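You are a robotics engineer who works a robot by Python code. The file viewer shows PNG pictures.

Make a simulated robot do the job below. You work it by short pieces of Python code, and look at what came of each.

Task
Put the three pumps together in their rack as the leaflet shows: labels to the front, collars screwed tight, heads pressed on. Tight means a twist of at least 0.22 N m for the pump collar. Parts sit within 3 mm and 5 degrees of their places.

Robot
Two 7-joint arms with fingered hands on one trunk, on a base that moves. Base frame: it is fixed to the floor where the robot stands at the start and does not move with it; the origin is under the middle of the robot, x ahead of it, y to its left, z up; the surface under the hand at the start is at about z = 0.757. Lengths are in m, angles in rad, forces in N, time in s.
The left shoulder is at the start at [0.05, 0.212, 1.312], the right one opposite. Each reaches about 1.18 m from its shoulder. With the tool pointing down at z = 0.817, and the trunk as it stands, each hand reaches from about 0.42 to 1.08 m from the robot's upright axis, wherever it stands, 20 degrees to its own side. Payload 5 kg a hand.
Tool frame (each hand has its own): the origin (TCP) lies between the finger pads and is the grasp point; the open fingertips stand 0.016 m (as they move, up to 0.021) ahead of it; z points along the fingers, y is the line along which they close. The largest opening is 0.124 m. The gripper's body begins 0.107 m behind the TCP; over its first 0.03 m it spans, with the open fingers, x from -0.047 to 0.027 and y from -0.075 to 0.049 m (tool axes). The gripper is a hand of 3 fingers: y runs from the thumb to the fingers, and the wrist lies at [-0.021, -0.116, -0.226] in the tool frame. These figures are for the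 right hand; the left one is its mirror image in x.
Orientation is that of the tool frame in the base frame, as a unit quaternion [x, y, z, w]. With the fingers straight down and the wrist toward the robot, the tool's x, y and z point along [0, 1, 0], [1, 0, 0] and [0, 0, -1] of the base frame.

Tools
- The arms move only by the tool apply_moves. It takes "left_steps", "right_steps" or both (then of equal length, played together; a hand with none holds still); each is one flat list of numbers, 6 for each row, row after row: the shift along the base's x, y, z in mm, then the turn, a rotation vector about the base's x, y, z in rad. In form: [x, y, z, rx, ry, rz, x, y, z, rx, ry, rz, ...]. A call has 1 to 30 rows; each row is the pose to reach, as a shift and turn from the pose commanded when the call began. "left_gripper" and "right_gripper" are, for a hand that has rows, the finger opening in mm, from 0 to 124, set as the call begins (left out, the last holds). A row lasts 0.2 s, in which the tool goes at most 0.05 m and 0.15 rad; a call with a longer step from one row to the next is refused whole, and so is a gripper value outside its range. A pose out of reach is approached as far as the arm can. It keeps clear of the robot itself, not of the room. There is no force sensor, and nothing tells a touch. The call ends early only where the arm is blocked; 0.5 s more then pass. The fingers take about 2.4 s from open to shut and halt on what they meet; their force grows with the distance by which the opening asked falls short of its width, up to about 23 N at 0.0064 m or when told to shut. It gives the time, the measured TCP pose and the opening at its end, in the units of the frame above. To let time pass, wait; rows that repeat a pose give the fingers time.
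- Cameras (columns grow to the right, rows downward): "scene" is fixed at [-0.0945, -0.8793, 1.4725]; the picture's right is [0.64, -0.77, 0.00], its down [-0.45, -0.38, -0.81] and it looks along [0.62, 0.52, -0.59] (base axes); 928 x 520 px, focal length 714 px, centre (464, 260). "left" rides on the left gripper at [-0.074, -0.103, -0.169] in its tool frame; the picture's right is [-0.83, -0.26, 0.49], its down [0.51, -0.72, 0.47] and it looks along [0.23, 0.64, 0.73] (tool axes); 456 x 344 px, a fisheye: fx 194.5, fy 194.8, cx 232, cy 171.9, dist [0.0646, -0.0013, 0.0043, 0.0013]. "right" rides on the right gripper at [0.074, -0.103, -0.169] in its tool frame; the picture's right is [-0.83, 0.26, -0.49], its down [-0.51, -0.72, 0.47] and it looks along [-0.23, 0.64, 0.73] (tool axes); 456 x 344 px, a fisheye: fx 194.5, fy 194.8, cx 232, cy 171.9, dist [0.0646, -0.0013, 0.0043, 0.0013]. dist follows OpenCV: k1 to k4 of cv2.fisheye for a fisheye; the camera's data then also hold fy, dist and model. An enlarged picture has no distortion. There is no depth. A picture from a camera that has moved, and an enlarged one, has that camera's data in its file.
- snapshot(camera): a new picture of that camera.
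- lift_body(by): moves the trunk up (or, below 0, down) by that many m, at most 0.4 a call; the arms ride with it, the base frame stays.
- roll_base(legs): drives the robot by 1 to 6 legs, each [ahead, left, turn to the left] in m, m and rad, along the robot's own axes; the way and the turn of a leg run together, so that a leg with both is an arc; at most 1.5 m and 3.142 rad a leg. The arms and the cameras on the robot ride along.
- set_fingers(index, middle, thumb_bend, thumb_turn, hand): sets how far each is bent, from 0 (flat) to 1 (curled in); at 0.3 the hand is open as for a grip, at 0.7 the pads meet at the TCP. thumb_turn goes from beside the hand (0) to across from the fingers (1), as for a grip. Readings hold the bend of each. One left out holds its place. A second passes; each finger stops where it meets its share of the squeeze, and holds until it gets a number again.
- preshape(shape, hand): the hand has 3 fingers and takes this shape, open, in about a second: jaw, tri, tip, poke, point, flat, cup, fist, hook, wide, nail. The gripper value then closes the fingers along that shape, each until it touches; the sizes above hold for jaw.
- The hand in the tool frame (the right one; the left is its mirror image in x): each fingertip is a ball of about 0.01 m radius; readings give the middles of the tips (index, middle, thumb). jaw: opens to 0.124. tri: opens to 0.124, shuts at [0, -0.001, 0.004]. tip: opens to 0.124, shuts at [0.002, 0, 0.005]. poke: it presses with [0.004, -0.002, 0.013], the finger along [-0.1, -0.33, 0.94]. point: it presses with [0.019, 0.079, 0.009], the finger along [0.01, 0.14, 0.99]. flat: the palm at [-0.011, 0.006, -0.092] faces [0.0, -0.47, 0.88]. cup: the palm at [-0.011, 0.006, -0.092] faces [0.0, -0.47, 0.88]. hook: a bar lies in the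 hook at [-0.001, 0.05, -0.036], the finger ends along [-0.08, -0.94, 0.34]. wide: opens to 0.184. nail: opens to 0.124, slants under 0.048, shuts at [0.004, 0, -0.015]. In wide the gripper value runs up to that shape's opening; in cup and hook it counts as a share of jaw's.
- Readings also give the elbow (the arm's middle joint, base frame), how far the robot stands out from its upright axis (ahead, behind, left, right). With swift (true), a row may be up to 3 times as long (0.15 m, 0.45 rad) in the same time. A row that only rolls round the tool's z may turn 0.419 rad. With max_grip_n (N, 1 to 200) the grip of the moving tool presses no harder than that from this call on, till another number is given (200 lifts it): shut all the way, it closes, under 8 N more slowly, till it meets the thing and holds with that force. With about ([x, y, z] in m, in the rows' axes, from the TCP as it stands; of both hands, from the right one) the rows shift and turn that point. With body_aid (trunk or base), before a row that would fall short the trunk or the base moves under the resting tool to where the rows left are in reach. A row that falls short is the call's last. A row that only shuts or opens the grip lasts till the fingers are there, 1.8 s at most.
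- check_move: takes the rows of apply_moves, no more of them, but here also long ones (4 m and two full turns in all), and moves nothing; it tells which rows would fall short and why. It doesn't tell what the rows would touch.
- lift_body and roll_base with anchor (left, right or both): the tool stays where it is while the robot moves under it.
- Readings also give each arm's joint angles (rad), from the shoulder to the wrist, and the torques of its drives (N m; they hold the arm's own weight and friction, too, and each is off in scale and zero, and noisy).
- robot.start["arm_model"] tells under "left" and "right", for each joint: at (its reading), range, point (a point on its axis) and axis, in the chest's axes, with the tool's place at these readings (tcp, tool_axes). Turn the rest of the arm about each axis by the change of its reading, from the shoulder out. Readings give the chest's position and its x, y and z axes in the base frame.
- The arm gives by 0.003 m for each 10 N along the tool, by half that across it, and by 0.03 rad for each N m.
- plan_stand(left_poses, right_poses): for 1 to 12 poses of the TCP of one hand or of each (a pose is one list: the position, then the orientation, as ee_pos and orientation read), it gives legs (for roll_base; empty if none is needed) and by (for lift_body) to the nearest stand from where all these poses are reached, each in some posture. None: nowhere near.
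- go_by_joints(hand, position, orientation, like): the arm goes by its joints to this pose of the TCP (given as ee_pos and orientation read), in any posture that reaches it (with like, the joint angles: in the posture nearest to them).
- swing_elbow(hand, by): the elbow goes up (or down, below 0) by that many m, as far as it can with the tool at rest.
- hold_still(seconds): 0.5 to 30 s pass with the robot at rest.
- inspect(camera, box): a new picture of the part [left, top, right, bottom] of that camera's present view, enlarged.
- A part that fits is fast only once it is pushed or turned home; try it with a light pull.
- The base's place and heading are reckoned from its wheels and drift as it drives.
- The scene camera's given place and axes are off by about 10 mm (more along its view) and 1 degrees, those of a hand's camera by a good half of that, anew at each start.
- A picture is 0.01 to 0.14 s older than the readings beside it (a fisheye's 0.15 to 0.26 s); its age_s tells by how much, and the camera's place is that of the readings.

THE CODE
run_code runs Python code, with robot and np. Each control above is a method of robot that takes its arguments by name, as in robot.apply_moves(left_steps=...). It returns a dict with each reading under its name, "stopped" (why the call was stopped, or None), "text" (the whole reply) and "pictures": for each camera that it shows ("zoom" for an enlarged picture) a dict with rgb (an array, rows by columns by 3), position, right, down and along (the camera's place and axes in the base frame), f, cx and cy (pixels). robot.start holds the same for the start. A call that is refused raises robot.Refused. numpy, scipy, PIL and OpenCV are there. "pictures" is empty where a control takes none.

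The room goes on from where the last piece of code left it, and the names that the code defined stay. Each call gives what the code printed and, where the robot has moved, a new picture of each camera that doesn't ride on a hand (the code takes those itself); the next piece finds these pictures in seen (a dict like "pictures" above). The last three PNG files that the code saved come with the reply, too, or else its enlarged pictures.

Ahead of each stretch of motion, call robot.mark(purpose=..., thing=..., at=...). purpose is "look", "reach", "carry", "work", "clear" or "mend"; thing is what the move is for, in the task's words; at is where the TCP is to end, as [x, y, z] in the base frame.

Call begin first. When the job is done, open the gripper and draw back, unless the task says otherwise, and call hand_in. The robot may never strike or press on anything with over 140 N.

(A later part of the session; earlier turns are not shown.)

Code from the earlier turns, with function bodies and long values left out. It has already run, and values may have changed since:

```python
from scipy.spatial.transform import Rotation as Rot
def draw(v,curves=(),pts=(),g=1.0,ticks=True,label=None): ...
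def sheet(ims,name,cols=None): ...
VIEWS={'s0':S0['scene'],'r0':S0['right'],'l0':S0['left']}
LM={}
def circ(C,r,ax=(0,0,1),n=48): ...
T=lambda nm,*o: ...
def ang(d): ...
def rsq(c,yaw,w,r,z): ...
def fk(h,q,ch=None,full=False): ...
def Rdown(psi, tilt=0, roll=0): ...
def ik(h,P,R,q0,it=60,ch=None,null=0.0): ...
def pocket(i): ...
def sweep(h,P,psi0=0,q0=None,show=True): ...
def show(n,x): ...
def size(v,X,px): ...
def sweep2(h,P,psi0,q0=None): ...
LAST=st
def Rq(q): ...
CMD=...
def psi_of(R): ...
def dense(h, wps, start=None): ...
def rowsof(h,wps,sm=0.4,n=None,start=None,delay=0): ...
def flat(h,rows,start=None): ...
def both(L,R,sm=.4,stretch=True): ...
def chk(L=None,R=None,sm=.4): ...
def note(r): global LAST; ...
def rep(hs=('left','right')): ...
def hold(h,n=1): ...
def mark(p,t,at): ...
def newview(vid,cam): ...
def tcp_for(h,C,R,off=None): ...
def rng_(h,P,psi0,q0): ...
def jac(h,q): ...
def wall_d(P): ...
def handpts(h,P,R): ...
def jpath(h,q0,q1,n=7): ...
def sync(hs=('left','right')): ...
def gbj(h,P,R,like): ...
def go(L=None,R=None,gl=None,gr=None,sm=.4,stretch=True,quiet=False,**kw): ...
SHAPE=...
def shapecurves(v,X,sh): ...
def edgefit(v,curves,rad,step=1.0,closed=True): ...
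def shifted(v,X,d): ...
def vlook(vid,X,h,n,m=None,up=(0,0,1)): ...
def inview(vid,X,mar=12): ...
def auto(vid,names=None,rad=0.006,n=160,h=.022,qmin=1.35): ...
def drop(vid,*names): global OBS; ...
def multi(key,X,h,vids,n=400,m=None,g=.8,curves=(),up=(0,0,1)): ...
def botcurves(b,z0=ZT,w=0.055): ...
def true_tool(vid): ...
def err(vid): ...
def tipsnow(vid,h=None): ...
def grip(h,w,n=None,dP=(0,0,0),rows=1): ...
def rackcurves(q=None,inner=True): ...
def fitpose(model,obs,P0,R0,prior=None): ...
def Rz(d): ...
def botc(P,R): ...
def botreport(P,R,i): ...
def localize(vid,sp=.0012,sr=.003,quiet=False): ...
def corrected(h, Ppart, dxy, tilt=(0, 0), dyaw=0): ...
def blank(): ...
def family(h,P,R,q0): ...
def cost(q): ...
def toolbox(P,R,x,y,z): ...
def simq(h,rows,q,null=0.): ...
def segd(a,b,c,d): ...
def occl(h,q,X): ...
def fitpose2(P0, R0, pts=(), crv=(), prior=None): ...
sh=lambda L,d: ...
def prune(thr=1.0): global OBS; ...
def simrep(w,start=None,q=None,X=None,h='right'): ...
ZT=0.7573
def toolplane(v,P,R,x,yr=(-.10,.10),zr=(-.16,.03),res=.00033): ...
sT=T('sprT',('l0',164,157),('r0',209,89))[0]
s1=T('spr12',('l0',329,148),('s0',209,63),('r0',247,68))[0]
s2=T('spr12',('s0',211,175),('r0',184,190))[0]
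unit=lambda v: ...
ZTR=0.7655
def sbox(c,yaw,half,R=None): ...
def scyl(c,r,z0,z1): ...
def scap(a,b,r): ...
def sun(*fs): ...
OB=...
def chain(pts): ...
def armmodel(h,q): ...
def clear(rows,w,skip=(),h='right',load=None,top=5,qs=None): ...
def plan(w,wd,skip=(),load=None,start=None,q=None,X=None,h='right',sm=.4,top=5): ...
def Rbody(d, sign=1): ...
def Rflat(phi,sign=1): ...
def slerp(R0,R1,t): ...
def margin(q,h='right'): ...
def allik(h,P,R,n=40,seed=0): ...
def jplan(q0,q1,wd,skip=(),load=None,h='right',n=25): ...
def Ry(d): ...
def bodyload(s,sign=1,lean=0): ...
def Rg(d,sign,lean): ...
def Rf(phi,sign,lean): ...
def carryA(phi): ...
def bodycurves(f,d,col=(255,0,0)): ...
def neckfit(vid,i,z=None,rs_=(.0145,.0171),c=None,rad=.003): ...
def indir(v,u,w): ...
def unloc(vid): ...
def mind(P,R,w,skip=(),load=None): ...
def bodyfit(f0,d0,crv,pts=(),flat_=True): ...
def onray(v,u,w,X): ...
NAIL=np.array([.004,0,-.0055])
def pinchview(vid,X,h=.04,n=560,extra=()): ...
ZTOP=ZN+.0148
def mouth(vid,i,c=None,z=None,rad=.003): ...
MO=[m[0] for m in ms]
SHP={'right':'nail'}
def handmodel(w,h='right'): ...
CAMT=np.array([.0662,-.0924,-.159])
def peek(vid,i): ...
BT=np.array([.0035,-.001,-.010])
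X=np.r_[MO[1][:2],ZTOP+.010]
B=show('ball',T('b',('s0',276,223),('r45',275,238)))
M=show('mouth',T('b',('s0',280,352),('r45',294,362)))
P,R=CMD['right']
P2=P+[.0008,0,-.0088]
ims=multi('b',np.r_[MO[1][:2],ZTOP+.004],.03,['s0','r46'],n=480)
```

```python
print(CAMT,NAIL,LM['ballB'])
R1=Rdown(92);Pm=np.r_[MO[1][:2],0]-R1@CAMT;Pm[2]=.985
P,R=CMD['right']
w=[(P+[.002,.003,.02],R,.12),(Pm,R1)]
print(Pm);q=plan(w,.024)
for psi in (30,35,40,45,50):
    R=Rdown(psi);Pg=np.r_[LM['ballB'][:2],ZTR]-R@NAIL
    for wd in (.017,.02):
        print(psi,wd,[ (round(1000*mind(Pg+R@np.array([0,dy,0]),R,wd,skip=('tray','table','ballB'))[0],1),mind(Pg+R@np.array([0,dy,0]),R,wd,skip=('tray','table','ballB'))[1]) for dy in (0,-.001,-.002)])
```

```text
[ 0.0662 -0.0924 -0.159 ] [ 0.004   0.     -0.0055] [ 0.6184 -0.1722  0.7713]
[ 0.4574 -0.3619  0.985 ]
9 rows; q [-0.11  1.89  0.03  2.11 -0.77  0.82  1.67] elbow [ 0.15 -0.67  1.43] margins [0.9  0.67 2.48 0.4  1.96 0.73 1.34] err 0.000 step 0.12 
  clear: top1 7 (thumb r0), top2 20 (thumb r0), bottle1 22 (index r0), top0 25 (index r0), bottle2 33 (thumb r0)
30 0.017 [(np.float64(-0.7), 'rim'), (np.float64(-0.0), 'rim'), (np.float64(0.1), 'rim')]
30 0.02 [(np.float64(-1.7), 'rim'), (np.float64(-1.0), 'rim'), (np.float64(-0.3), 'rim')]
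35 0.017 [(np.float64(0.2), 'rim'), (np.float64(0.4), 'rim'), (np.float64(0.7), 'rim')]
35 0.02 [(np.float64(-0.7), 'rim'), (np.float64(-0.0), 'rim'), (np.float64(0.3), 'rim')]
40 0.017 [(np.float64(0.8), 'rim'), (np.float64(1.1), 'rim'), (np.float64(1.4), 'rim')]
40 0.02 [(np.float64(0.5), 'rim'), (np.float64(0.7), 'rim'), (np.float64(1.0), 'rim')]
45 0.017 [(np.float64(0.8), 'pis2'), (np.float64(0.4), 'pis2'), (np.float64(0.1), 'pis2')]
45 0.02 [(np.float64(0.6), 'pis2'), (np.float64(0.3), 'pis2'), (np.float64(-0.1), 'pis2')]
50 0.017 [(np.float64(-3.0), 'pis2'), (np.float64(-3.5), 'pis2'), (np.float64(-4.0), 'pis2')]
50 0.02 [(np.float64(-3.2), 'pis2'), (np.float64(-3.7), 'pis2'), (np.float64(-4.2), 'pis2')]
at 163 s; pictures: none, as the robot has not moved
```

```python
res=[]
B=np.r_[LM['ballB'][:2],ZTR]
for psi in range(-15,125,5):
  for tx_ in (-.1,0,.1):
    for ty_ in (-.45,-.3,-.15,0,.15,.3,.45):
        R=Rdown(psi)@Rot.from_rotvec([tx_,ty_,0]).as_matrix()
        Pg=B+[0,0,.006]-R@np.array([.0035,-.0005,-.0112])
        S,nm=handmodel(.019);X=Pg+S[:,:3]@R.T
        d={n_:(f(X)-S[:,3]).min() for n_,f in OB.items() if n_ in('rim','pis1','pis2','stand','ring1','ring2','ring3','sprT','pis3')}
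        k=min(d,key=d.get);res.append((d[k],psi,tx_,ty_,k,d['pis1'],d['pis2'],d['rim']))
res.sort(reverse=True)
for r in res[:25]: print(np.round(r[0]*1000,1),r[1:5],np.round(np.array(r[5:])*1000,1))
```

```text
2.5 (40, -0.1, -0.15, 'rim') [3.1 8.4 2.5]
2.2 (40, -0.1, 0, 'rim') [12.8  3.2  2.2]
2.1 (65, 0.1, 0.45, 'pis2') [3.3 2.1 3.8]
1.9 (45, 0, -0.15, 'rim') [2.5 7.4 1.9]
1.4 (35, -0.1, -0.15, 'rim') [ 5.7 12.2  1.4]
1.3 (45, 0, 0, 'pis2') [10.4  1.3  1.8]
1.2 (35, -0.1, 0, 'rim') [15.1  7.9  1.2]
0.9 (50, 0.1, -0.15, 'rim') [2.8 7.7 0.9]
0.9 (40, 0, 0, 'rim') [12.9  5.4  0.9]
0.8 (65, 0.1, 0.3, 'pis2') [2.  0.8 4.9]
0.8 (40, 0, -0.15, 'rim') [ 5.7 10.6  0.8]
0.7 (45, -0.1, -0.15, 'pis1') [0.7 4.7 3.7]
0.7 (70, 0.1, 0.45, 'pis1') [0.7 3.8 4.1]
0.5 (50, 0.1, 0, 'rim') [7.4 0.9 0.5]
0.5 (30, -0.1, -0.3, 'rim') [ 0.5 18.1  0.5]
0.4 (30, -0.1, -0.15, 'rim') [ 8.4 16.2  0.4]
0.3 (30, -0.1, 0, 'rim') [16.8 12.5  0.3]
0.2 (75, 0, 0.45, 'pis1') [0.2 2.3 4.9]
0.1 (80, -0.1, 0.45, 'pis1') [0.1 2.9 4.5]
0.1 (30, -0.1, 0.15, 'rim') [17.5  1.2  0.1]
-0.0 (35, 0, -0.15, 'rim') [ 8.4 14.1 -0. ]
-0.2 (70, 0, 0.3, 'pis2') [ 1.1 -0.2  8.5]
-0.2 (35, 0, 0, 'rim') [15.1  9.3 -0.2]
-0.3 (70, 0, 0.45, 'pis2') [ 2.4 -0.3  5. ]
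-0.3 (60, 0.1, 0.45, 'pis2') [ 5.9 -0.3  1.8]
at 163 s; pictures: none, as the robot has not moved
```

```python
P,R=CMD['right']
w=[(P+[.002,.003,.02],R,.12),(Pm,R1)]
RB=Rdown(42)@Ry(-.05) if False else Rdown(42)@Rot.from_rotvec([0,-.05,0]).as_matrix()
PgB=B-RB@(NAIL+[0,.0008,0])
mark('reach','ball',PgB)
go(R=w,gr=19)
newview('r47','right')
sheet([peek('r47',0),draw(vlook('r47',np.r_[MO[1][:2],.87],.016,520),g=.5),peek('r47',2)],'z0.png')
```

```text
9 rows
right t 165.1 cmd [ 0.4574 -0.3619  0.985 ] psi 92.0 err mm [ 0.2  0.7 -0.7] mrad [-2.  2.  1.] w 0.0196 q [-0.17  1.88  0.07  2.1  -0.78  0.82  1.67] elbow [ 0.15 -0.67  1.43]
at 165 s; pictures: scene, z0.png
```

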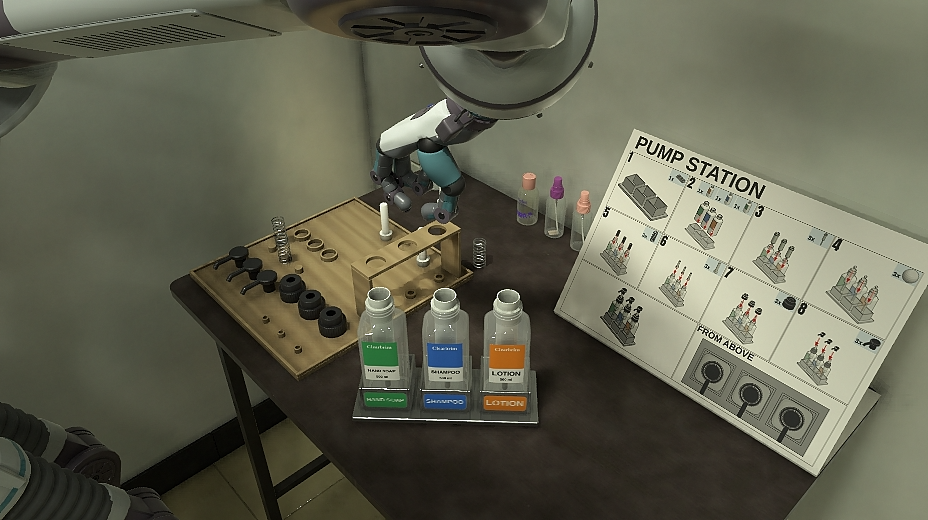

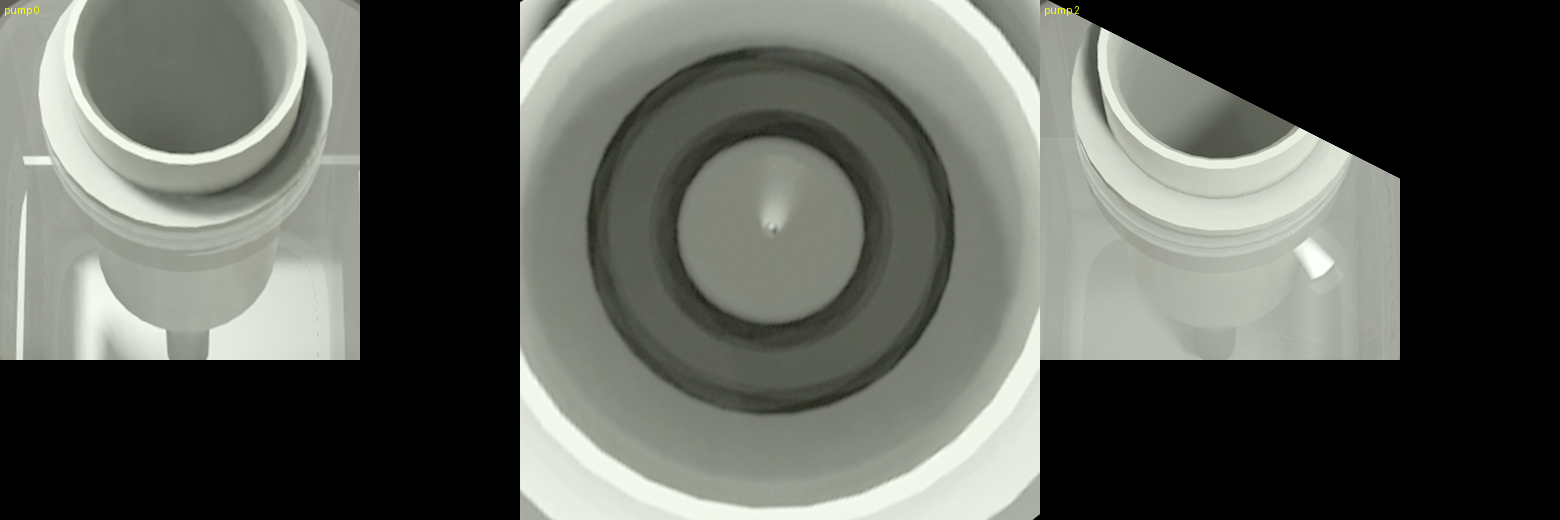

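```python
Ph=PgB+[0,0,.04]
w=[(np.r_[PgB[:2]+[-.02,-.025],.90],RB),(PgB+[0,0,.09],RB,.15),(Ph,RB,.08)]
plan(w,.019,X=[LM['ballB']]);
plan([(PgB,RB,.05)],.019,skip=('tray','table','ballB'),start=(Ph,RB),q=plan(w,.019))
c=chk(R=w);assert 'every row' in c['text']
```

```text
14 rows; q [-0.94  2.54  0.41  1.96 -0.12 -0.36  1.96] elbow [ 0.44 -0.47  1.4 ] margins [0.21 0.02 2.16 0.38 2.08 1.23 0.66] err 0.000 step 0.31 view 0.070
  clear: pis2 9 (thumb r13), pis1 16 (index r11), ballB 32 (index r13), stand 34 (thumb r13), rim 36 (index r13)
14 rows; q [-0.94  2.54  0.41  1.96 -0.12 -0.36  1.96] elbow [ 0.44 -0.47  1.4 ] margins [0.21 0.02 2.16 0.38 2.08 1.23 0.66] err 0.000 step 0.31 
  clear: pis2 9 (thumb r13), pis1 16 (index r11), ballB 32 (index r13), stand 34 (thumb r13), rim 36 (index r13)
6 rows; q [-1.04  2.53  0.45  1.9  -0.16 -0.37  1.97] elbow [ 0.45 -0.47  1.36] margins [0.12 0.03 2.12 0.56 2.7  1.64 1.04] err 0.000 step 0.02 
  clear: rim 1 (index r5), pis2 6 (thumb r5), pis1 10 (index r5), stand 23 (flange r5), pis3 88 (middle r5)
14 rows: every row is in reach
right fingertips at the last pose, as now bent (base frame): [[0.632, -0.158, 0.814], [0.624, -0.187, 0.858], [0.603, -0.187, 0.817]]
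at 165 s; pictures: scene
```

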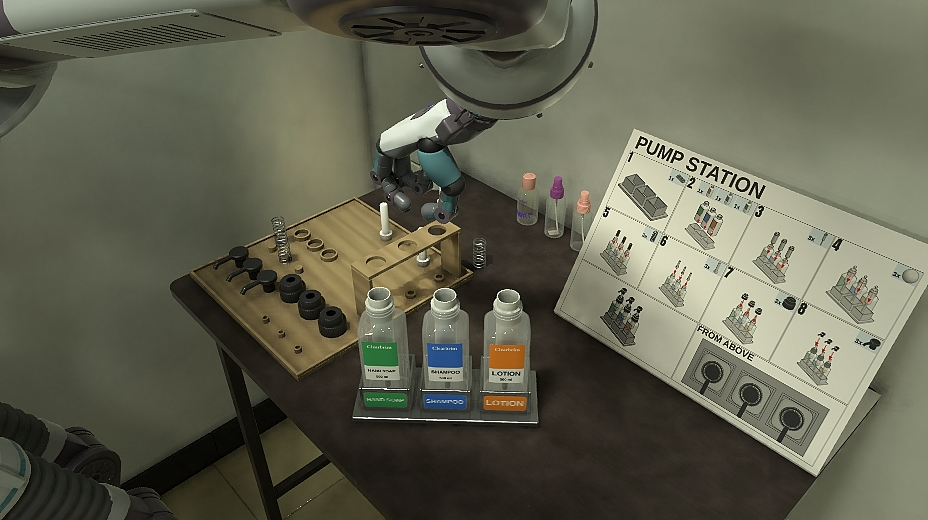

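```python
w=[(np.r_[PgB[:2]+[-.02,-.025],.90],RB),(PgB+[0,0,.07],RB,.12)]
go(R=w)
newview('r48','right');ims=auto('r48');localize('r48');err('r48')
sheet(ims,'z1.png',6)
ex=lambda x:[]
ims=multi('b',LM['ballB']+[0,0,.035],.075,['s0','r48'],n=700)
sheet(ims,'z0.png')
```

```text
12 rows
right t 168.0 cmd [ 0.6207 -0.1759  0.8302] psi 42.0 err mm [ 0.7 -0.8  2.5] mrad [-0.  4.  1.] w 0.0197 q [-0.83  2.57  0.35  2.   -0.13 -0.34  2.04] elbow [ 0.44 -0.46  1.44]
r48 VEX [-0.4 -1.1 -0.4  1.8 -1.2 -2.9] {'ring1': 0.2, 'ring2': 0.1, 'ring3': 0.3, 'ballB': 0.5, 'peg2': 0.3}
r48 camera says true-cmd mm [0.4 0.9 1.4] mrad [-5.2  3.1  5. ]
at 168 s; pictures: scene, z1.png, z0.png
```

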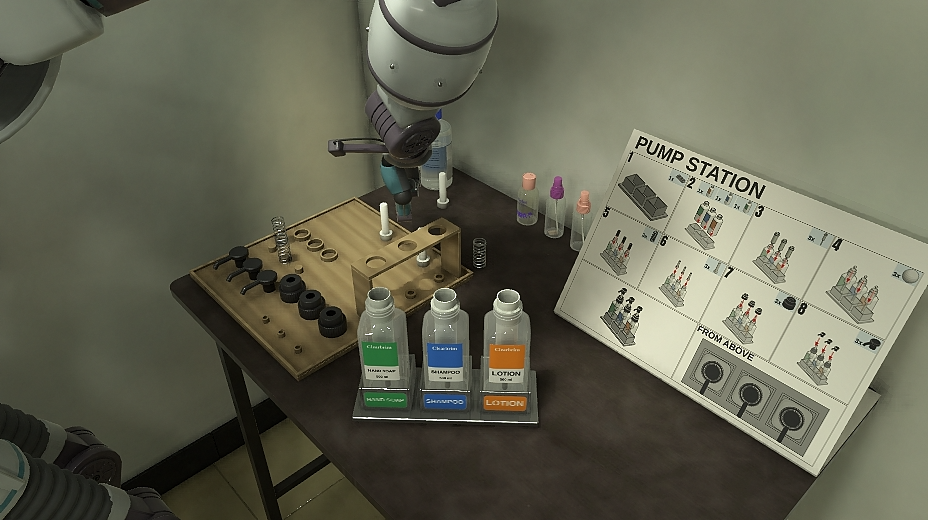

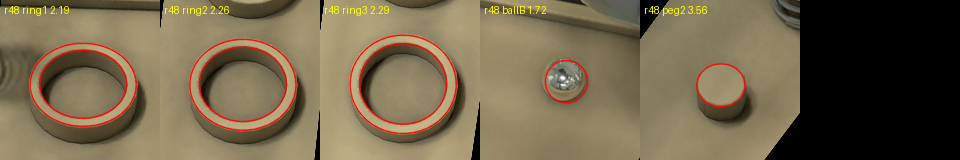

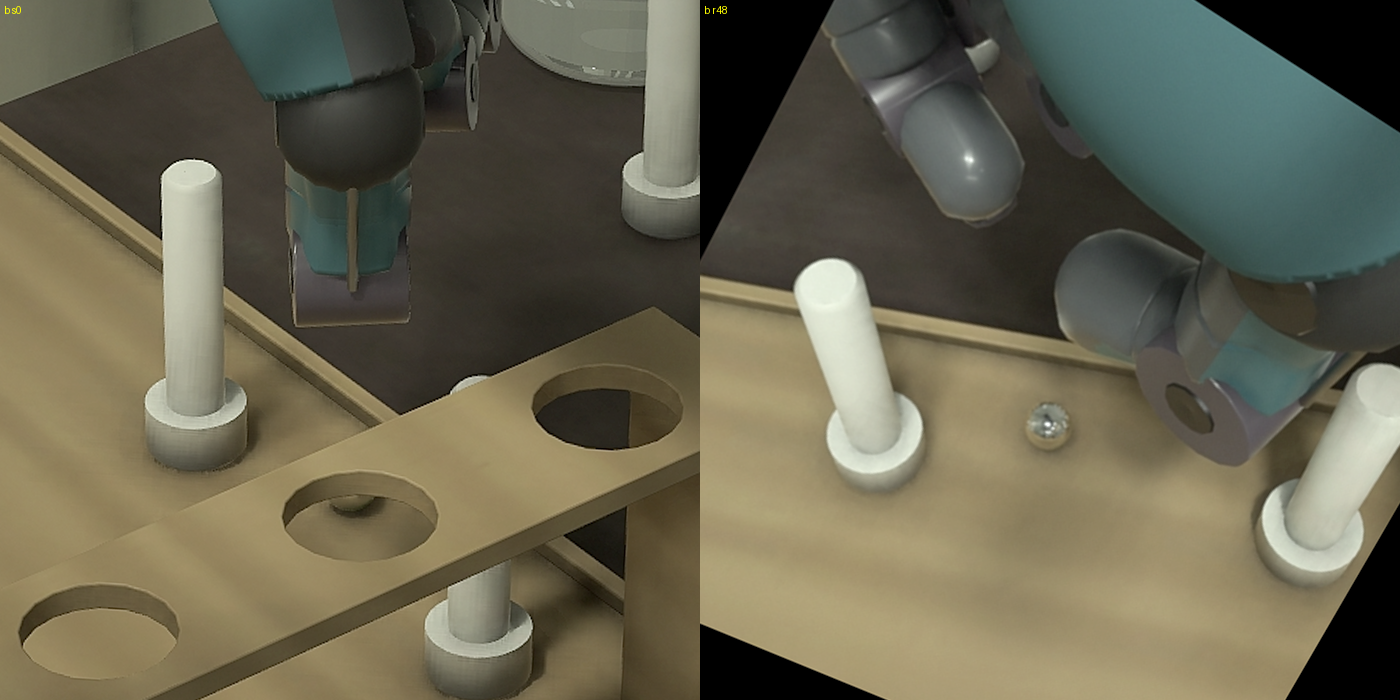

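```python
go(R=[(PgB+[0,0,.014],RB,.08)])
newview('r49','right');ims=auto('r49',['ring1','ring2','ring3','peg2','ballB']);localize('r49');err('r49')
sheet(ims,'z1.png',6)
ims=pinchview('r49',LM['ballB']+[0,0,.015],.06,700)
sheet(ims,'z0.png')
Pt,Rt=true_tool('r49');print('ball in tool',np.round((LM['ballB']-Pt)@Rt*1000,1))
```

```text
6 rows
right t 169.7 cmd [ 0.6207 -0.1759  0.7742] psi 42.0 err mm [ 0.2  0.  -1.1] mrad [3. 1. 2.] w 0.0197 q [-1.02  2.5   0.47  1.92 -0.07 -0.36  1.85] elbow [ 0.44 -0.49  1.37]
r49 VEX [-0.9  1.2  1.5 -2.2 -0.  -0. ] {'ring1': 0.1, 'ring2': 0.0, 'ring3': 0.0, 'peg2': 0.1, 'ballB': 0.1}
r49 camera says true-cmd mm [ 0.5 -0.5 -1.3] mrad [-1.7  0.2  1.1]
ball in tool [5.  0.8 1.3]
at 170 s; pictures: scene, z1.png, z0.png
```

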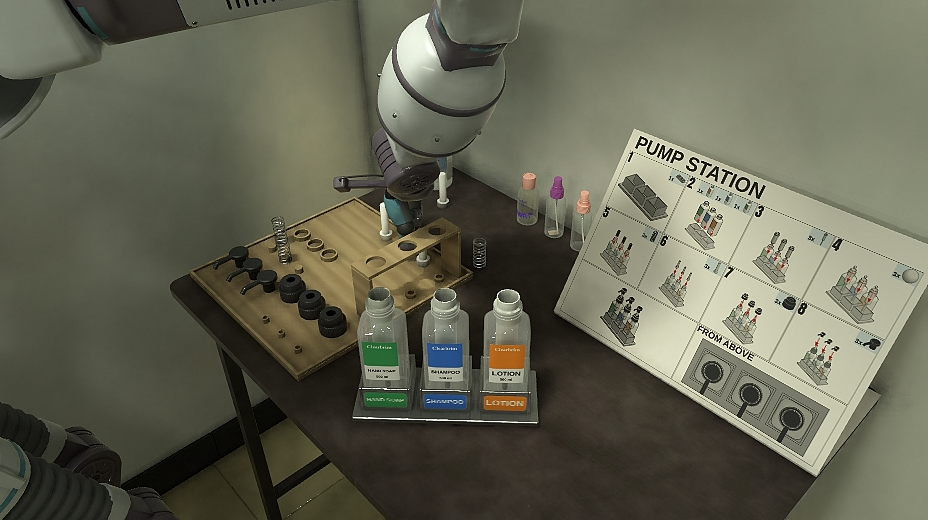

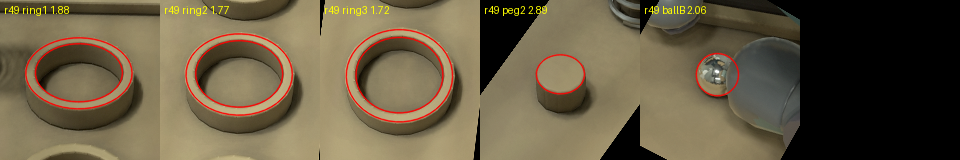

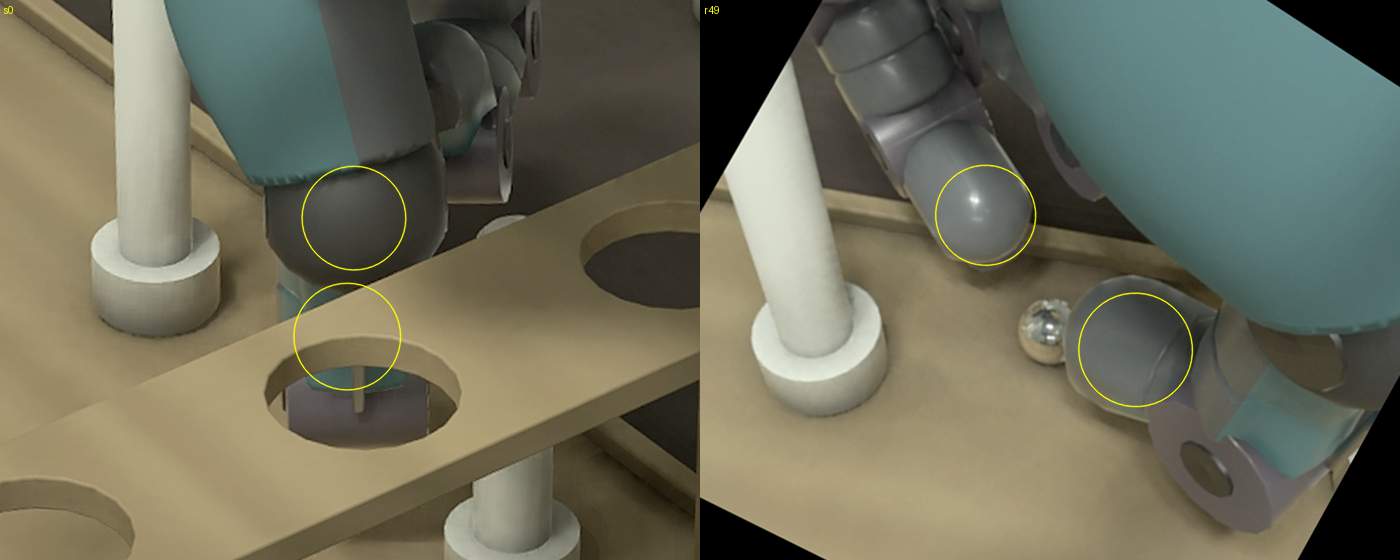

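```python
go(R=[(PgB+[-.0003,.0004,.0008],RB,.04)])
newview('r50','right');ims=auto('r50',['ring1','ring2','ring3','peg2']);localize('r50');err('r50')
ims=pinchview('r50',LM['ballB']+[0,0,.005],.045,700,extra=[])
sheet(ims[1:],'z0.png')
Pt,Rt=true_tool('r50');print('ball in tool',np.round((LM['ballB']-Pt)@Rt*1000,1),'tips z',tipsnow('r50')[:,2])
```

```text
4 rows
right t 170.9 cmd [ 0.6204 -0.1755  0.761 ] psi 42.0 err mm [0.6 0.3 0.8] mrad [ 6. -3.  2.] w 0.0203 q [-1.05  2.5   0.49  1.9  -0.08 -0.36  1.85] elbow [ 0.44 -0.49  1.35]
r50 VEX [-0.1 -0.2  0.3 -1.   0.3  0.8] {'ring1': 0.1, 'ring2': 0.0, 'ring3': 0.1, 'peg2': 0.1}
r50 camera says true-cmd mm [ 1.1  1.2 -0.3] mrad [ 1.4 -1.7  3. ]
ball in tool [  3.1  -0.8 -10.8] tips z [0.775  0.8175 0.7775]
at 171 s; pictures: scene, z0.png
```

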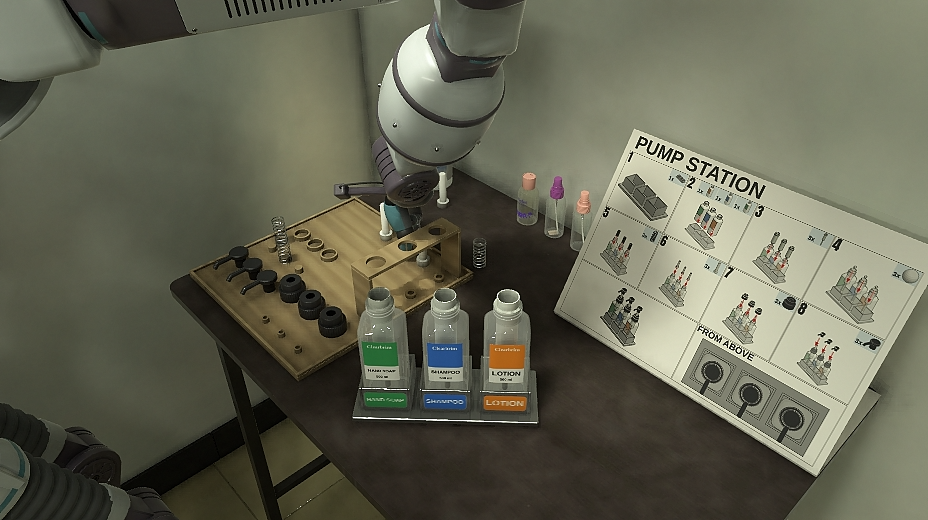

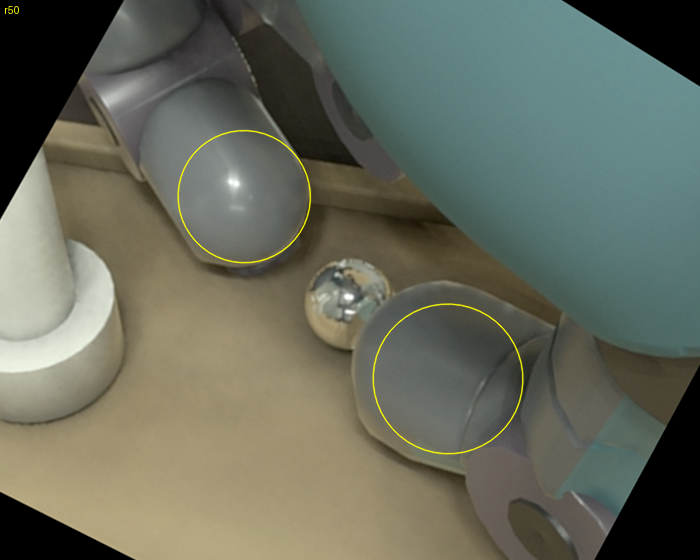

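```python
grip('right',0,5,dP=(0,0,-.0006))
P,R=CMD['right']
mark('carry','ball',np.r_[MO[2][:2],ZTOP])
go(R={'rows':[(P+[0,0,.008*k],R) for k in(1,2,3)]})
newview('r51','right')
Pt,Rt=true_tool('r51');Xb=Pt+Rt@BT
ims=pinchview('r51',Xb,.045,600,extra=[])
sheet(ims,'z0.png')
```

```text
t 172.4 w 0.0058 tips [[0.0056, 0.0112, -0.0146], [-0.0127, -0.0054, -0.0627], [0.0029, -0.0142, -0.0171]]
3 rows
right t 173.5 cmd [ 0.6204 -0.1755  0.7844] psi 42.0 err mm [ 0.8  0.4 -1.2] mrad [ 1.  1. -1.] w 0.0051 q [-1.    2.5   0.47  1.94 -0.05 -0.36  1.84] elbow [ 0.44 -0.49  1.37]
at 173 s; pictures: scene, z0.png
```

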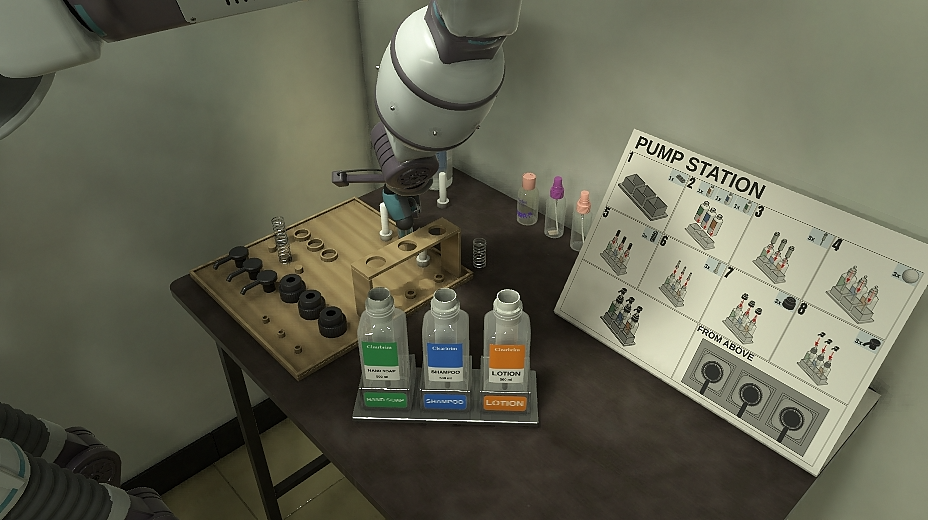

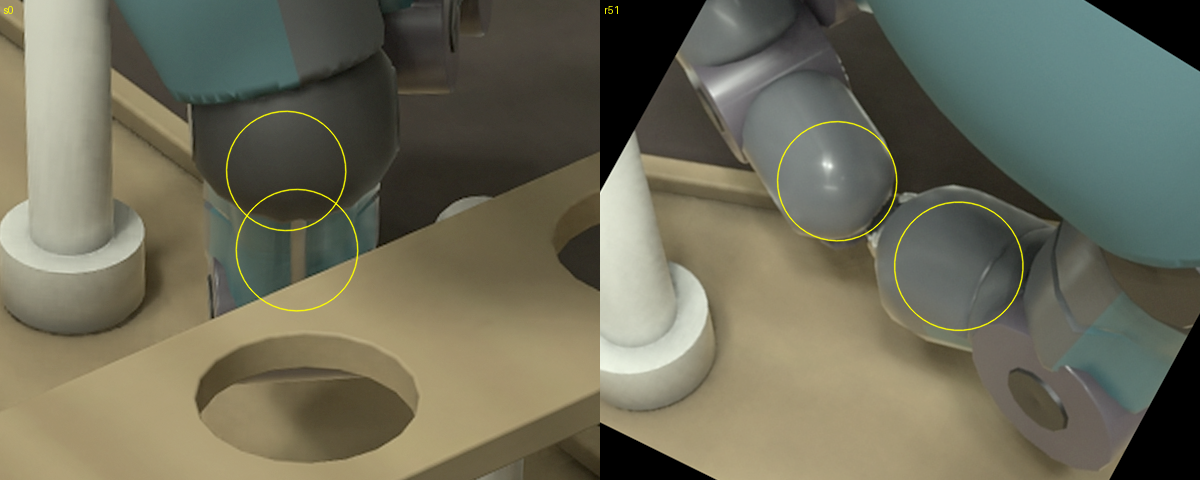

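```python
OB.pop('ballB',None);SHAPE.pop('ballB',None)
P,R=CMD['right']
R2=Rdown(128);P2=np.r_[MO[2][:2],ZTOP+.016]-R2@BT
w=[(P+[0,0,.07],R,.12),(np.r_[P[:2]+[-.015,-.03],.92],R),(np.r_[P2[:2]+[.03,.06],.985],Rdown(120)),(P2+[0,0,.02],R2,.12),(P2,R2,.07)]
plan(w,.006,X=[np.r_[MO[2][:2],ZTOP]]);c=chk(R=w);assert 'every row' in c['text']
mark('carry','ball',P2)
go(R=w)
newview('r52','right')
X=np.r_[MO[2][:2],ZTOP+.010]
ims=multi('b',X,.03,['s0','r52'],n=560,curves=[circ(np.r_[MO[2][:2],ZTOP],.0138)])
sheet(ims,'z0.png')
```

```text
21 rows; q [-0.3   2.03 -0.03  1.79 -0.64  1.2   0.81] elbow [ 0.2  -0.64  1.46] margins [0.18 0.05 2.11 0.4  2.22 0.8  1.16] err 0.000 step 0.15 view 0.061
  clear: pis2 10 (thumb r0), top2 11 (index r20), pis1 14 (index r0), bottle2 25 (index r20), rim 28 (index r0)
21 rows: every row is in reach
right fingertips at the last pose, as now bent (base frame): [[0.432, -0.51, 0.959], [0.457, -0.51, 1.014], [0.45, -0.528, 0.962]]
21 rows
right t 177.9 cmd [ 0.4439 -0.515   0.9455] psi 128.0 err mm [ 0.3 -1.1 -0.5] mrad [1. 4. 1.] w 0.005 q [-0.29  2.09 -0.08  1.79 -0.57  1.17  0.75] elbow [ 0.22 -0.63  1.48]
at 178 s; pictures: scene, z0.png
```

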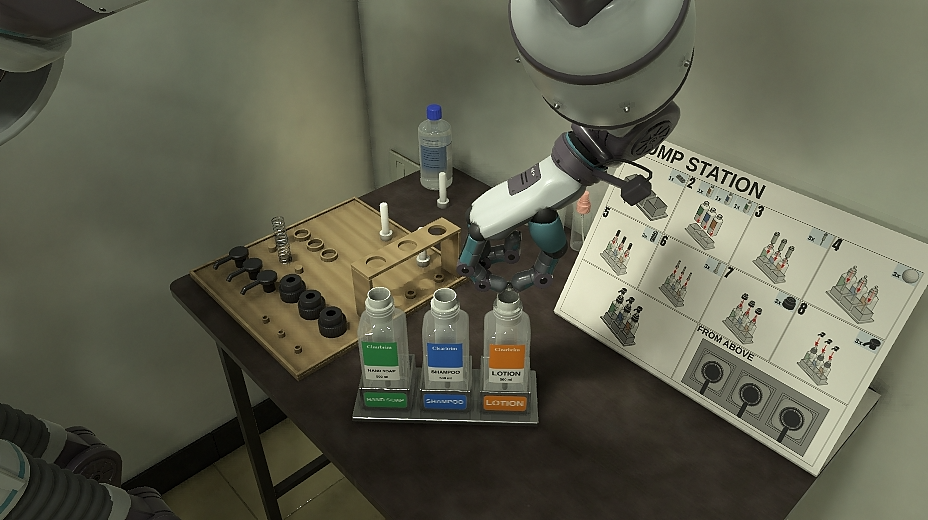

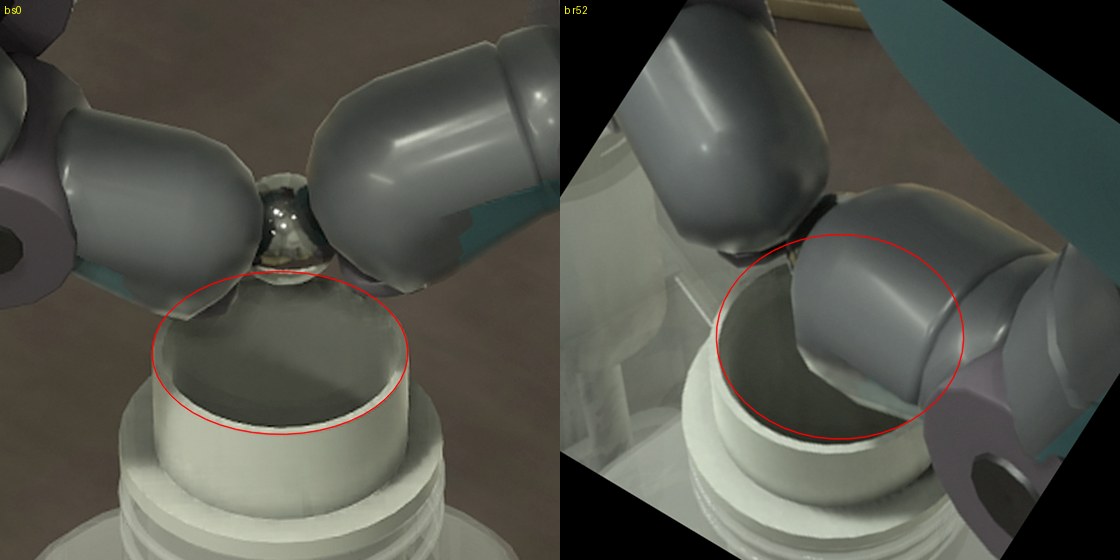

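```python
Bc=show('ball',T('b',('s0',284,228),('r52',279,246)));print(np.round((Bc[:2]-MO[2][:2])*1000,1))
assert np.linalg.norm(Bc[:2]-MO[2][:2])<.003
P,R=CMD['right'];P2=P+[0,0,-.008]
go(R=[(P2,R,.04)])
grip('right',24,5)
newview('r53','right')
ims=multi('b',np.r_[MO[2][:2],ZTOP+.004],.03,['s0','r53'],n=480)
sheet(ims,'z0.png')
```

```text
ball [ 0.4418 -0.5187  0.9567] [0.2, 0.2]
[ 0.  -0.7]
3 rows
right t 178.8 cmd [ 0.4439 -0.515   0.9375] psi 128.0 err mm [0.2 2.1 2. ] mrad [1. 3. 1.] w 0.005 q [-0.31  2.09 -0.07  1.79 -0.57  1.16  0.75] elbow [ 0.22 -0.63  1.48]
t 180.2 w 0.024 tips [[0.0049, 0.0224, -0.0144], [-0.0128, -0.0052, -0.0578], [0.0033, -0.0239, -0.017]]
at 180 s; pictures: scene, z0.png
```

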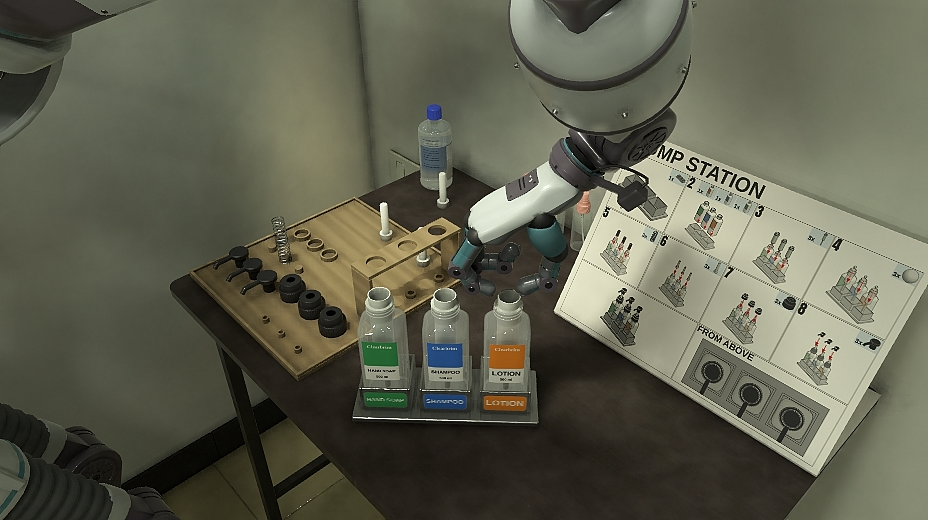

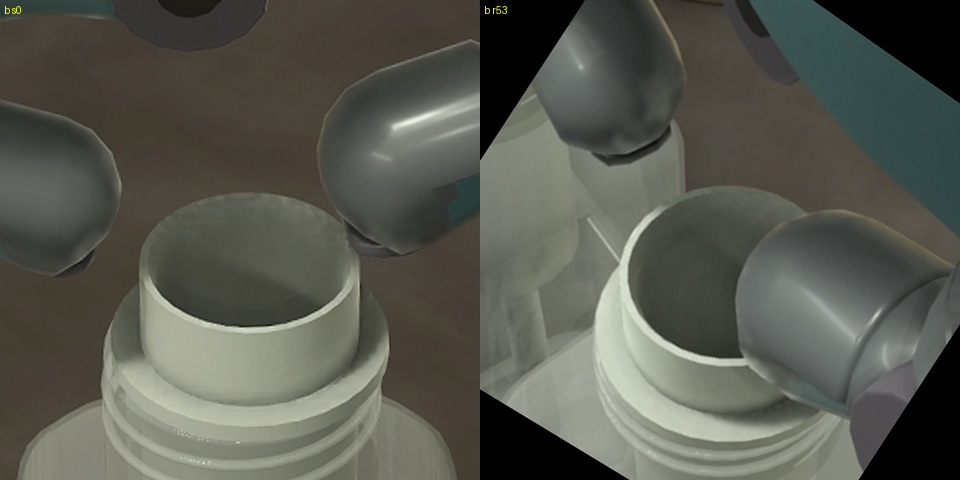

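```python
print(sT,s1,s2)
SHP['right']='tip'
TIP=np.array([.002,0,.004])
for psi in range(30,150,15):
    R=Rdown(psi);Pg=np.array(sT)+[0,0,-.008]-R@TIP
    print(psi,[ (round(1000*mind(Pg,R,wd,skip=('sprT',))[0],1),mind(Pg,R,wd,skip=('sprT',))[1]) for wd in (.036,.045)])
SHP['right']='nail'
```

```text
[ 0.6605 -0.3029  0.8057] [0.4853 0.0026 0.8128] [ 0.4546 -0.0447  0.8132]
30 [(np.float64(11.9), 'stand'), (np.float64(11.6), 'stand')]
45 [(np.float64(22.5), 'rim'), (np.float64(21.8), 'rim')]
60 [(np.float64(26.9), 'rim'), (np.float64(26.8), 'rim')]
75 [(np.float64(29.4), 'table'), (np.float64(29.4), 'table')]
90 [(np.float64(28.7), 'rim'), (np.float64(28.2), 'rim')]
105 [(np.float64(19.7), 'stand'), (np.float64(19.7), 'stand')]
120 [(np.float64(7.1), 'stand'), (np.float64(6.6), 'stand')]
135 [(np.float64(-4.8), 'stand'), (np.float64(-6.8), 'stand')]
at 180 s; pictures: none, as the robot has not moved
```

```python
R1=Rdown(92);Pm=np.r_[MO[2][:2],0]-R1@CAMT;Pm[2]=.975
P,R=CMD['right']
w=[(P+[.002,.003,.02],R,.12),(Pm,R1)]
plan(w,.024)
RS=Rdown(90);PgS=np.array(sT)+[0,0,-.008]-RS@TIP
mark('reach','spring',PgS)
go(R=w)
r=robot.preshape(shape='tip',hand='right');note(r);SHP['right']='tip';print(r['right_fingertips'],r['right_gripper_width'],r['time_s'])
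newview('r54','right')
sheet([draw(vlook('r54',np.r_[MO[2][:2],.87],.016,420),g=.5)]+multi('s',np.array(sT)-[0,0,.024],.04,['s0','r54'],n=420,curves=[circ(sT,.0105),circ(np.r_[sT[:2],ZT],.0105)]),'z0.png')
```

```text
8 rows; q [-0.23  2.14 -0.07  1.91 -0.32  0.8   1.21] elbow [ 0.22 -0.62  1.5 ] margins [0.86 0.43 2.48 0.6  2.29 0.85 1.79] err 0.000 step 0.09 
  clear: top2 9 (thumb r0), top1 22 (index r0), bottle2 22 (thumb r0), bottle1 35 (index r0), top0 83 (index r0)
8 rows
right t 182.2 cmd [ 0.5047 -0.4233  0.975 ] psi 92.0 err mm [-0.6 -0.1  1.1] mrad [-0.  4.  1.] w 0.024 q [-0.23  2.14 -0.07  1.91 -0.31  0.8   1.22] elbow [ 0.22 -0.62  1.5 ]
[[-0.0005, 0.0673, 0.0044], [-0.0129, -0.0045, -0.0577], [0.0017, -0.0712, 0.0031]] 0.1187 183.1
at 183 s; pictures: scene, z0.png
```

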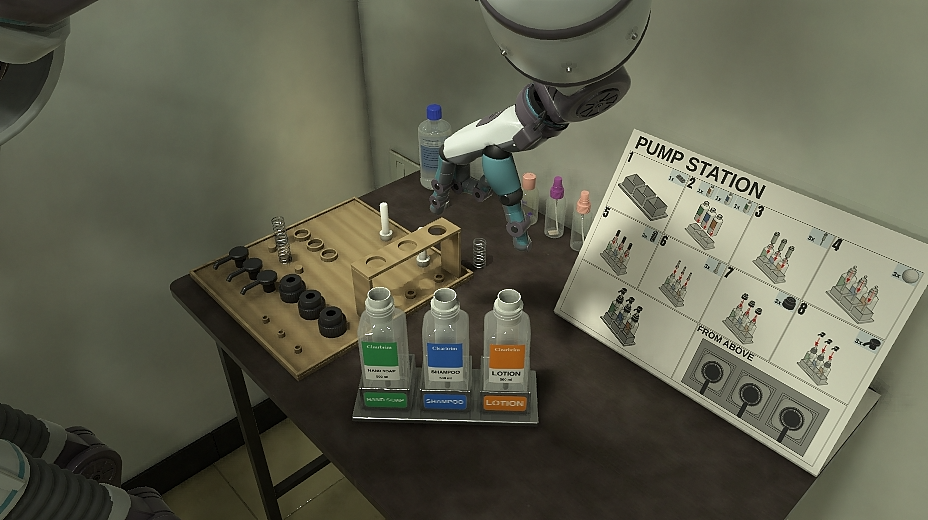

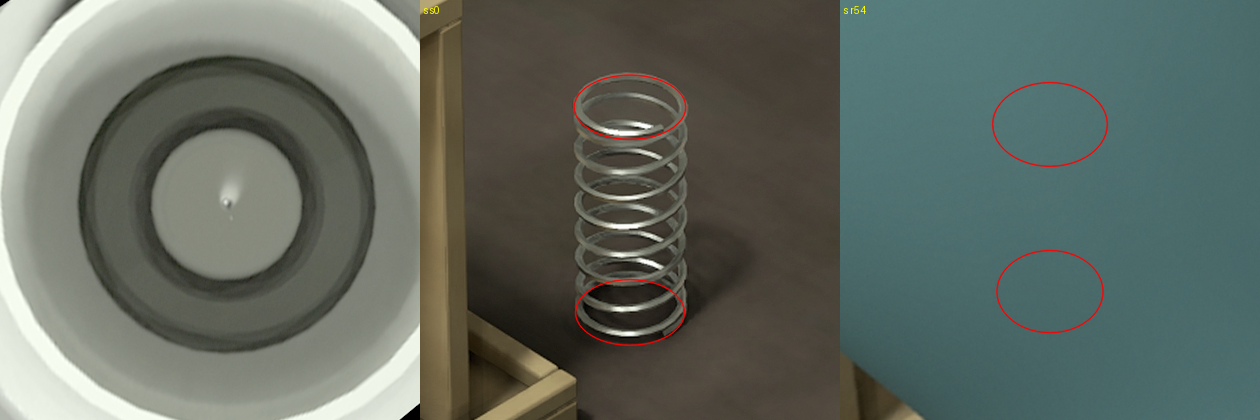

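```python
w=[(PgS+[-.01,-.008,.09],RS),(PgS+[0,0,.045],RS,.15),(PgS+[0,0,.018],RS,.08)]
plan(w,.06,X=[sT]);c=chk(R=w);assert 'every row' in c['text']
go(R=w,gr=40)
newview('r55','right');ims=auto('r55');
if ims: sheet(ims,'z1.png',6)
localize('r55');err('r55')
ims=pinchview('r55',np.array(sT)-[0,0,.01],.045,600,extra=[circ(sT,.0105),circ(np.r_[sT[:2],ZT+.001],.0105)])
sheet(ims,'z0.png');print(LAST['right_fingertips'])
```

```text
10 rows; q [-0.95  2.4   0.46  1.52 -0.12  0.66  1.18] elbow [ 0.41 -0.52  1.38] margins [0.2  0.16 2.11 0.61 2.56 1.22 1.76] err 0.000 step 0.13 view 0.068
  clear: sprT 20 (thumb r9), stand 32 (index r4), rim 42 (index r9), pis2 45 (index r9), tray 46 (index r9)
10 rows: every row is in reach
right fingertips at the last pose, as now bent (base frame): [[0.662, -0.235, 0.816], [0.675, -0.307, 0.877], [0.661, -0.374, 0.817]]
10 rows
right t 185.6 cmd [ 0.6625 -0.3029  0.8197] psi 90.0 err mm [ 0.3  1.1 -0.1] mrad [ 2. -2.  0.] w 0.0415 q [-0.95  2.41  0.45  1.52 -0.09  0.65  1.16] elbow [ 0.41 -0.52  1.38]
r55 VEX [ 0.3  0.1  0.6  1.1  0.2 -0.7] {'ring1': 0.1, 'ring2': 0.1, 'ring3': 0.1, 'holeF': 0.2, 'holeM': 0.1, 'holeN': 0.2, 'peg2': 0.0, 'pegB3': 0.4, 'collar3': 1.9, 'collar2': 0.3, 'collar1': 0.1}
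r55 camera says true-cmd mm [ 1.1  0.6 -0.8] mrad [ 0.1 -2.3  0.9]
[[0.0008, 0.0299, 0.0048], [-0.0129, -0.0045, -0.0577], [-0.0001, -0.0308, 0.0044]]
at 186 s; pictures: scene, z1.png, z0.png
```

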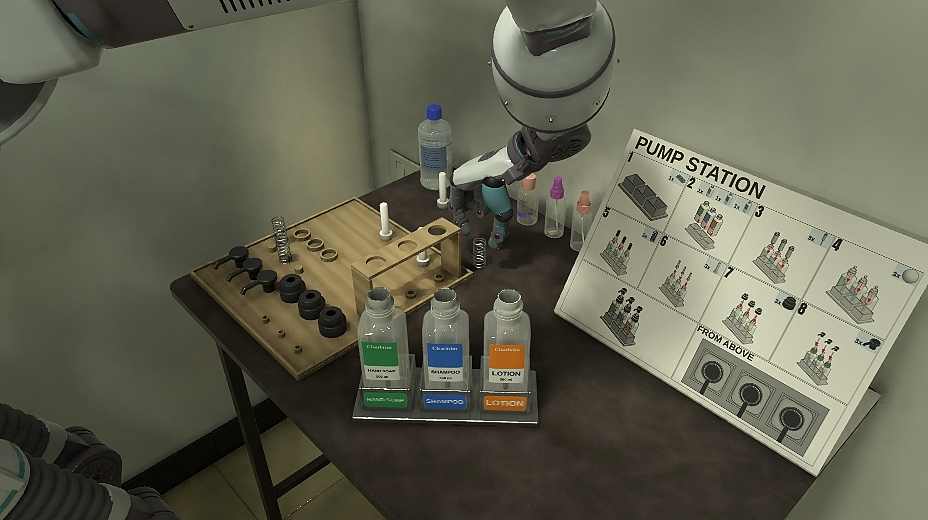

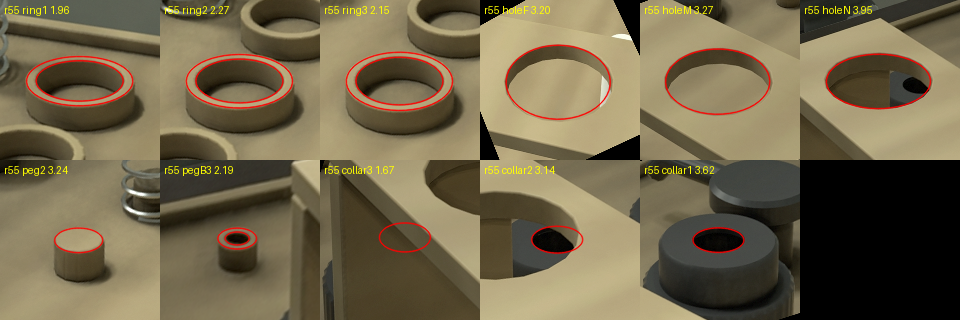

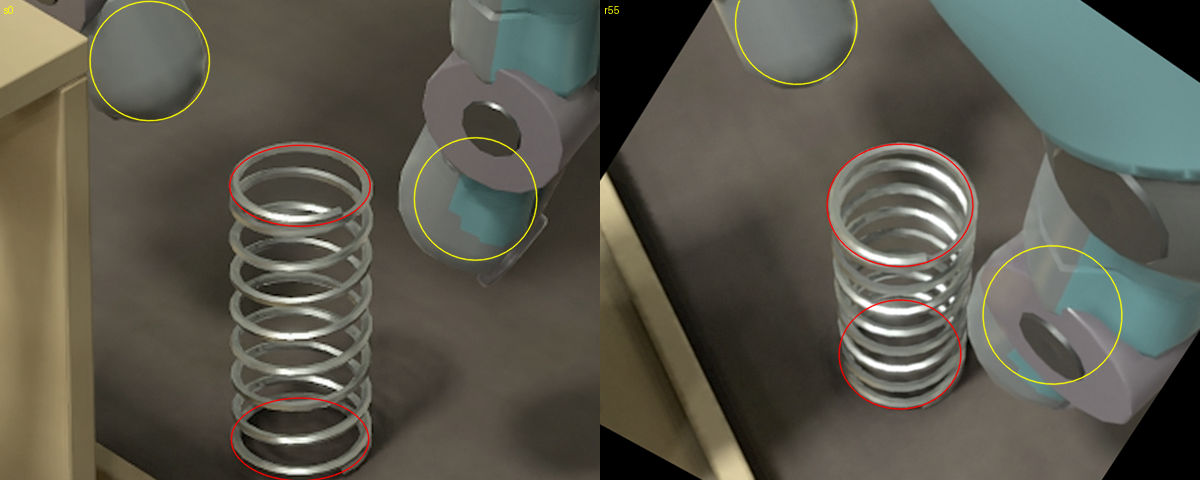

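```python
TIP=np.array([.001,-.0003,.0045])
Pg=PgS+[-.0018,-.0003,.0005]
go(R=[(Pg,RS,.06)])
newview('r56','right');auto('r56',['ring1','ring2','ring3','holeF','holeM','holeN','peg2']);localize('r56');err('r56')
Pt,Rt=true_tool('r56');d=(np.array(sT)+[.0004,0,-.008]-Pt)@Rt;print('spring in tool',np.round(d*1000,1))
assert abs(d[0]-.001)<.0018 and abs(d[1])<.003
grip('right',0,5,rows=2)
mark('carry','spring',np.r_[MO[2][:2],ZTOP+.02])
go(R=[(Pg+[0,0,.03],RS,.08)])
newview('r57','right')
C=np.array(sT)+[0,0,.03]
sheet(multi('s',C-[0,0,.02],.04,['s0','r57'],n=560,curves=[circ(C,.0105),circ(C-[0,0,.047],.0105)]),'z0.png')
```

```text
4 rows
right t 186.8 cmd [ 0.6607 -0.3032  0.8022] psi 90.0 err mm [-2.   1.1 -0.2] mrad [ 2. -2.  0.] w 0.0415 q [-0.98  2.42  0.46  1.5  -0.09  0.64  1.14] elbow [ 0.42 -0.52  1.37]
r56 VEX [ 1.3  0.2  1.  -0.5 -0.8 -1.3] {'ring1': 0.0, 'ring2': 0.1, 'ring3': 0.1, 'holeF': 0.1, 'holeM': 0.1, 'holeN': 0.0, 'peg2': 0.2}
r56 camera says true-cmd mm [-0.2  0.6  0.2] mrad [ 0.3 -1.3  1.9]
spring in tool [-0.4 -0.3  4.7]
t 188.9 w 0.0188 tips [[0.0019, 0.0182, 0.0051], [-0.013, -0.0045, -0.0653], [0.0008, -0.0193, 0.0033]]
4 rows
right t 190.1 cmd [ 0.6607 -0.3032  0.8322] psi 90.0 err mm [0.7 0.6 1.1] mrad [ 2. -4.  0.] w 0.0188 q [-0.92  2.41  0.43  1.54 -0.09  0.65  1.17] elbow [ 0.41 -0.52  1.39]
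at 190 s; pictures: scene, z0.png
```

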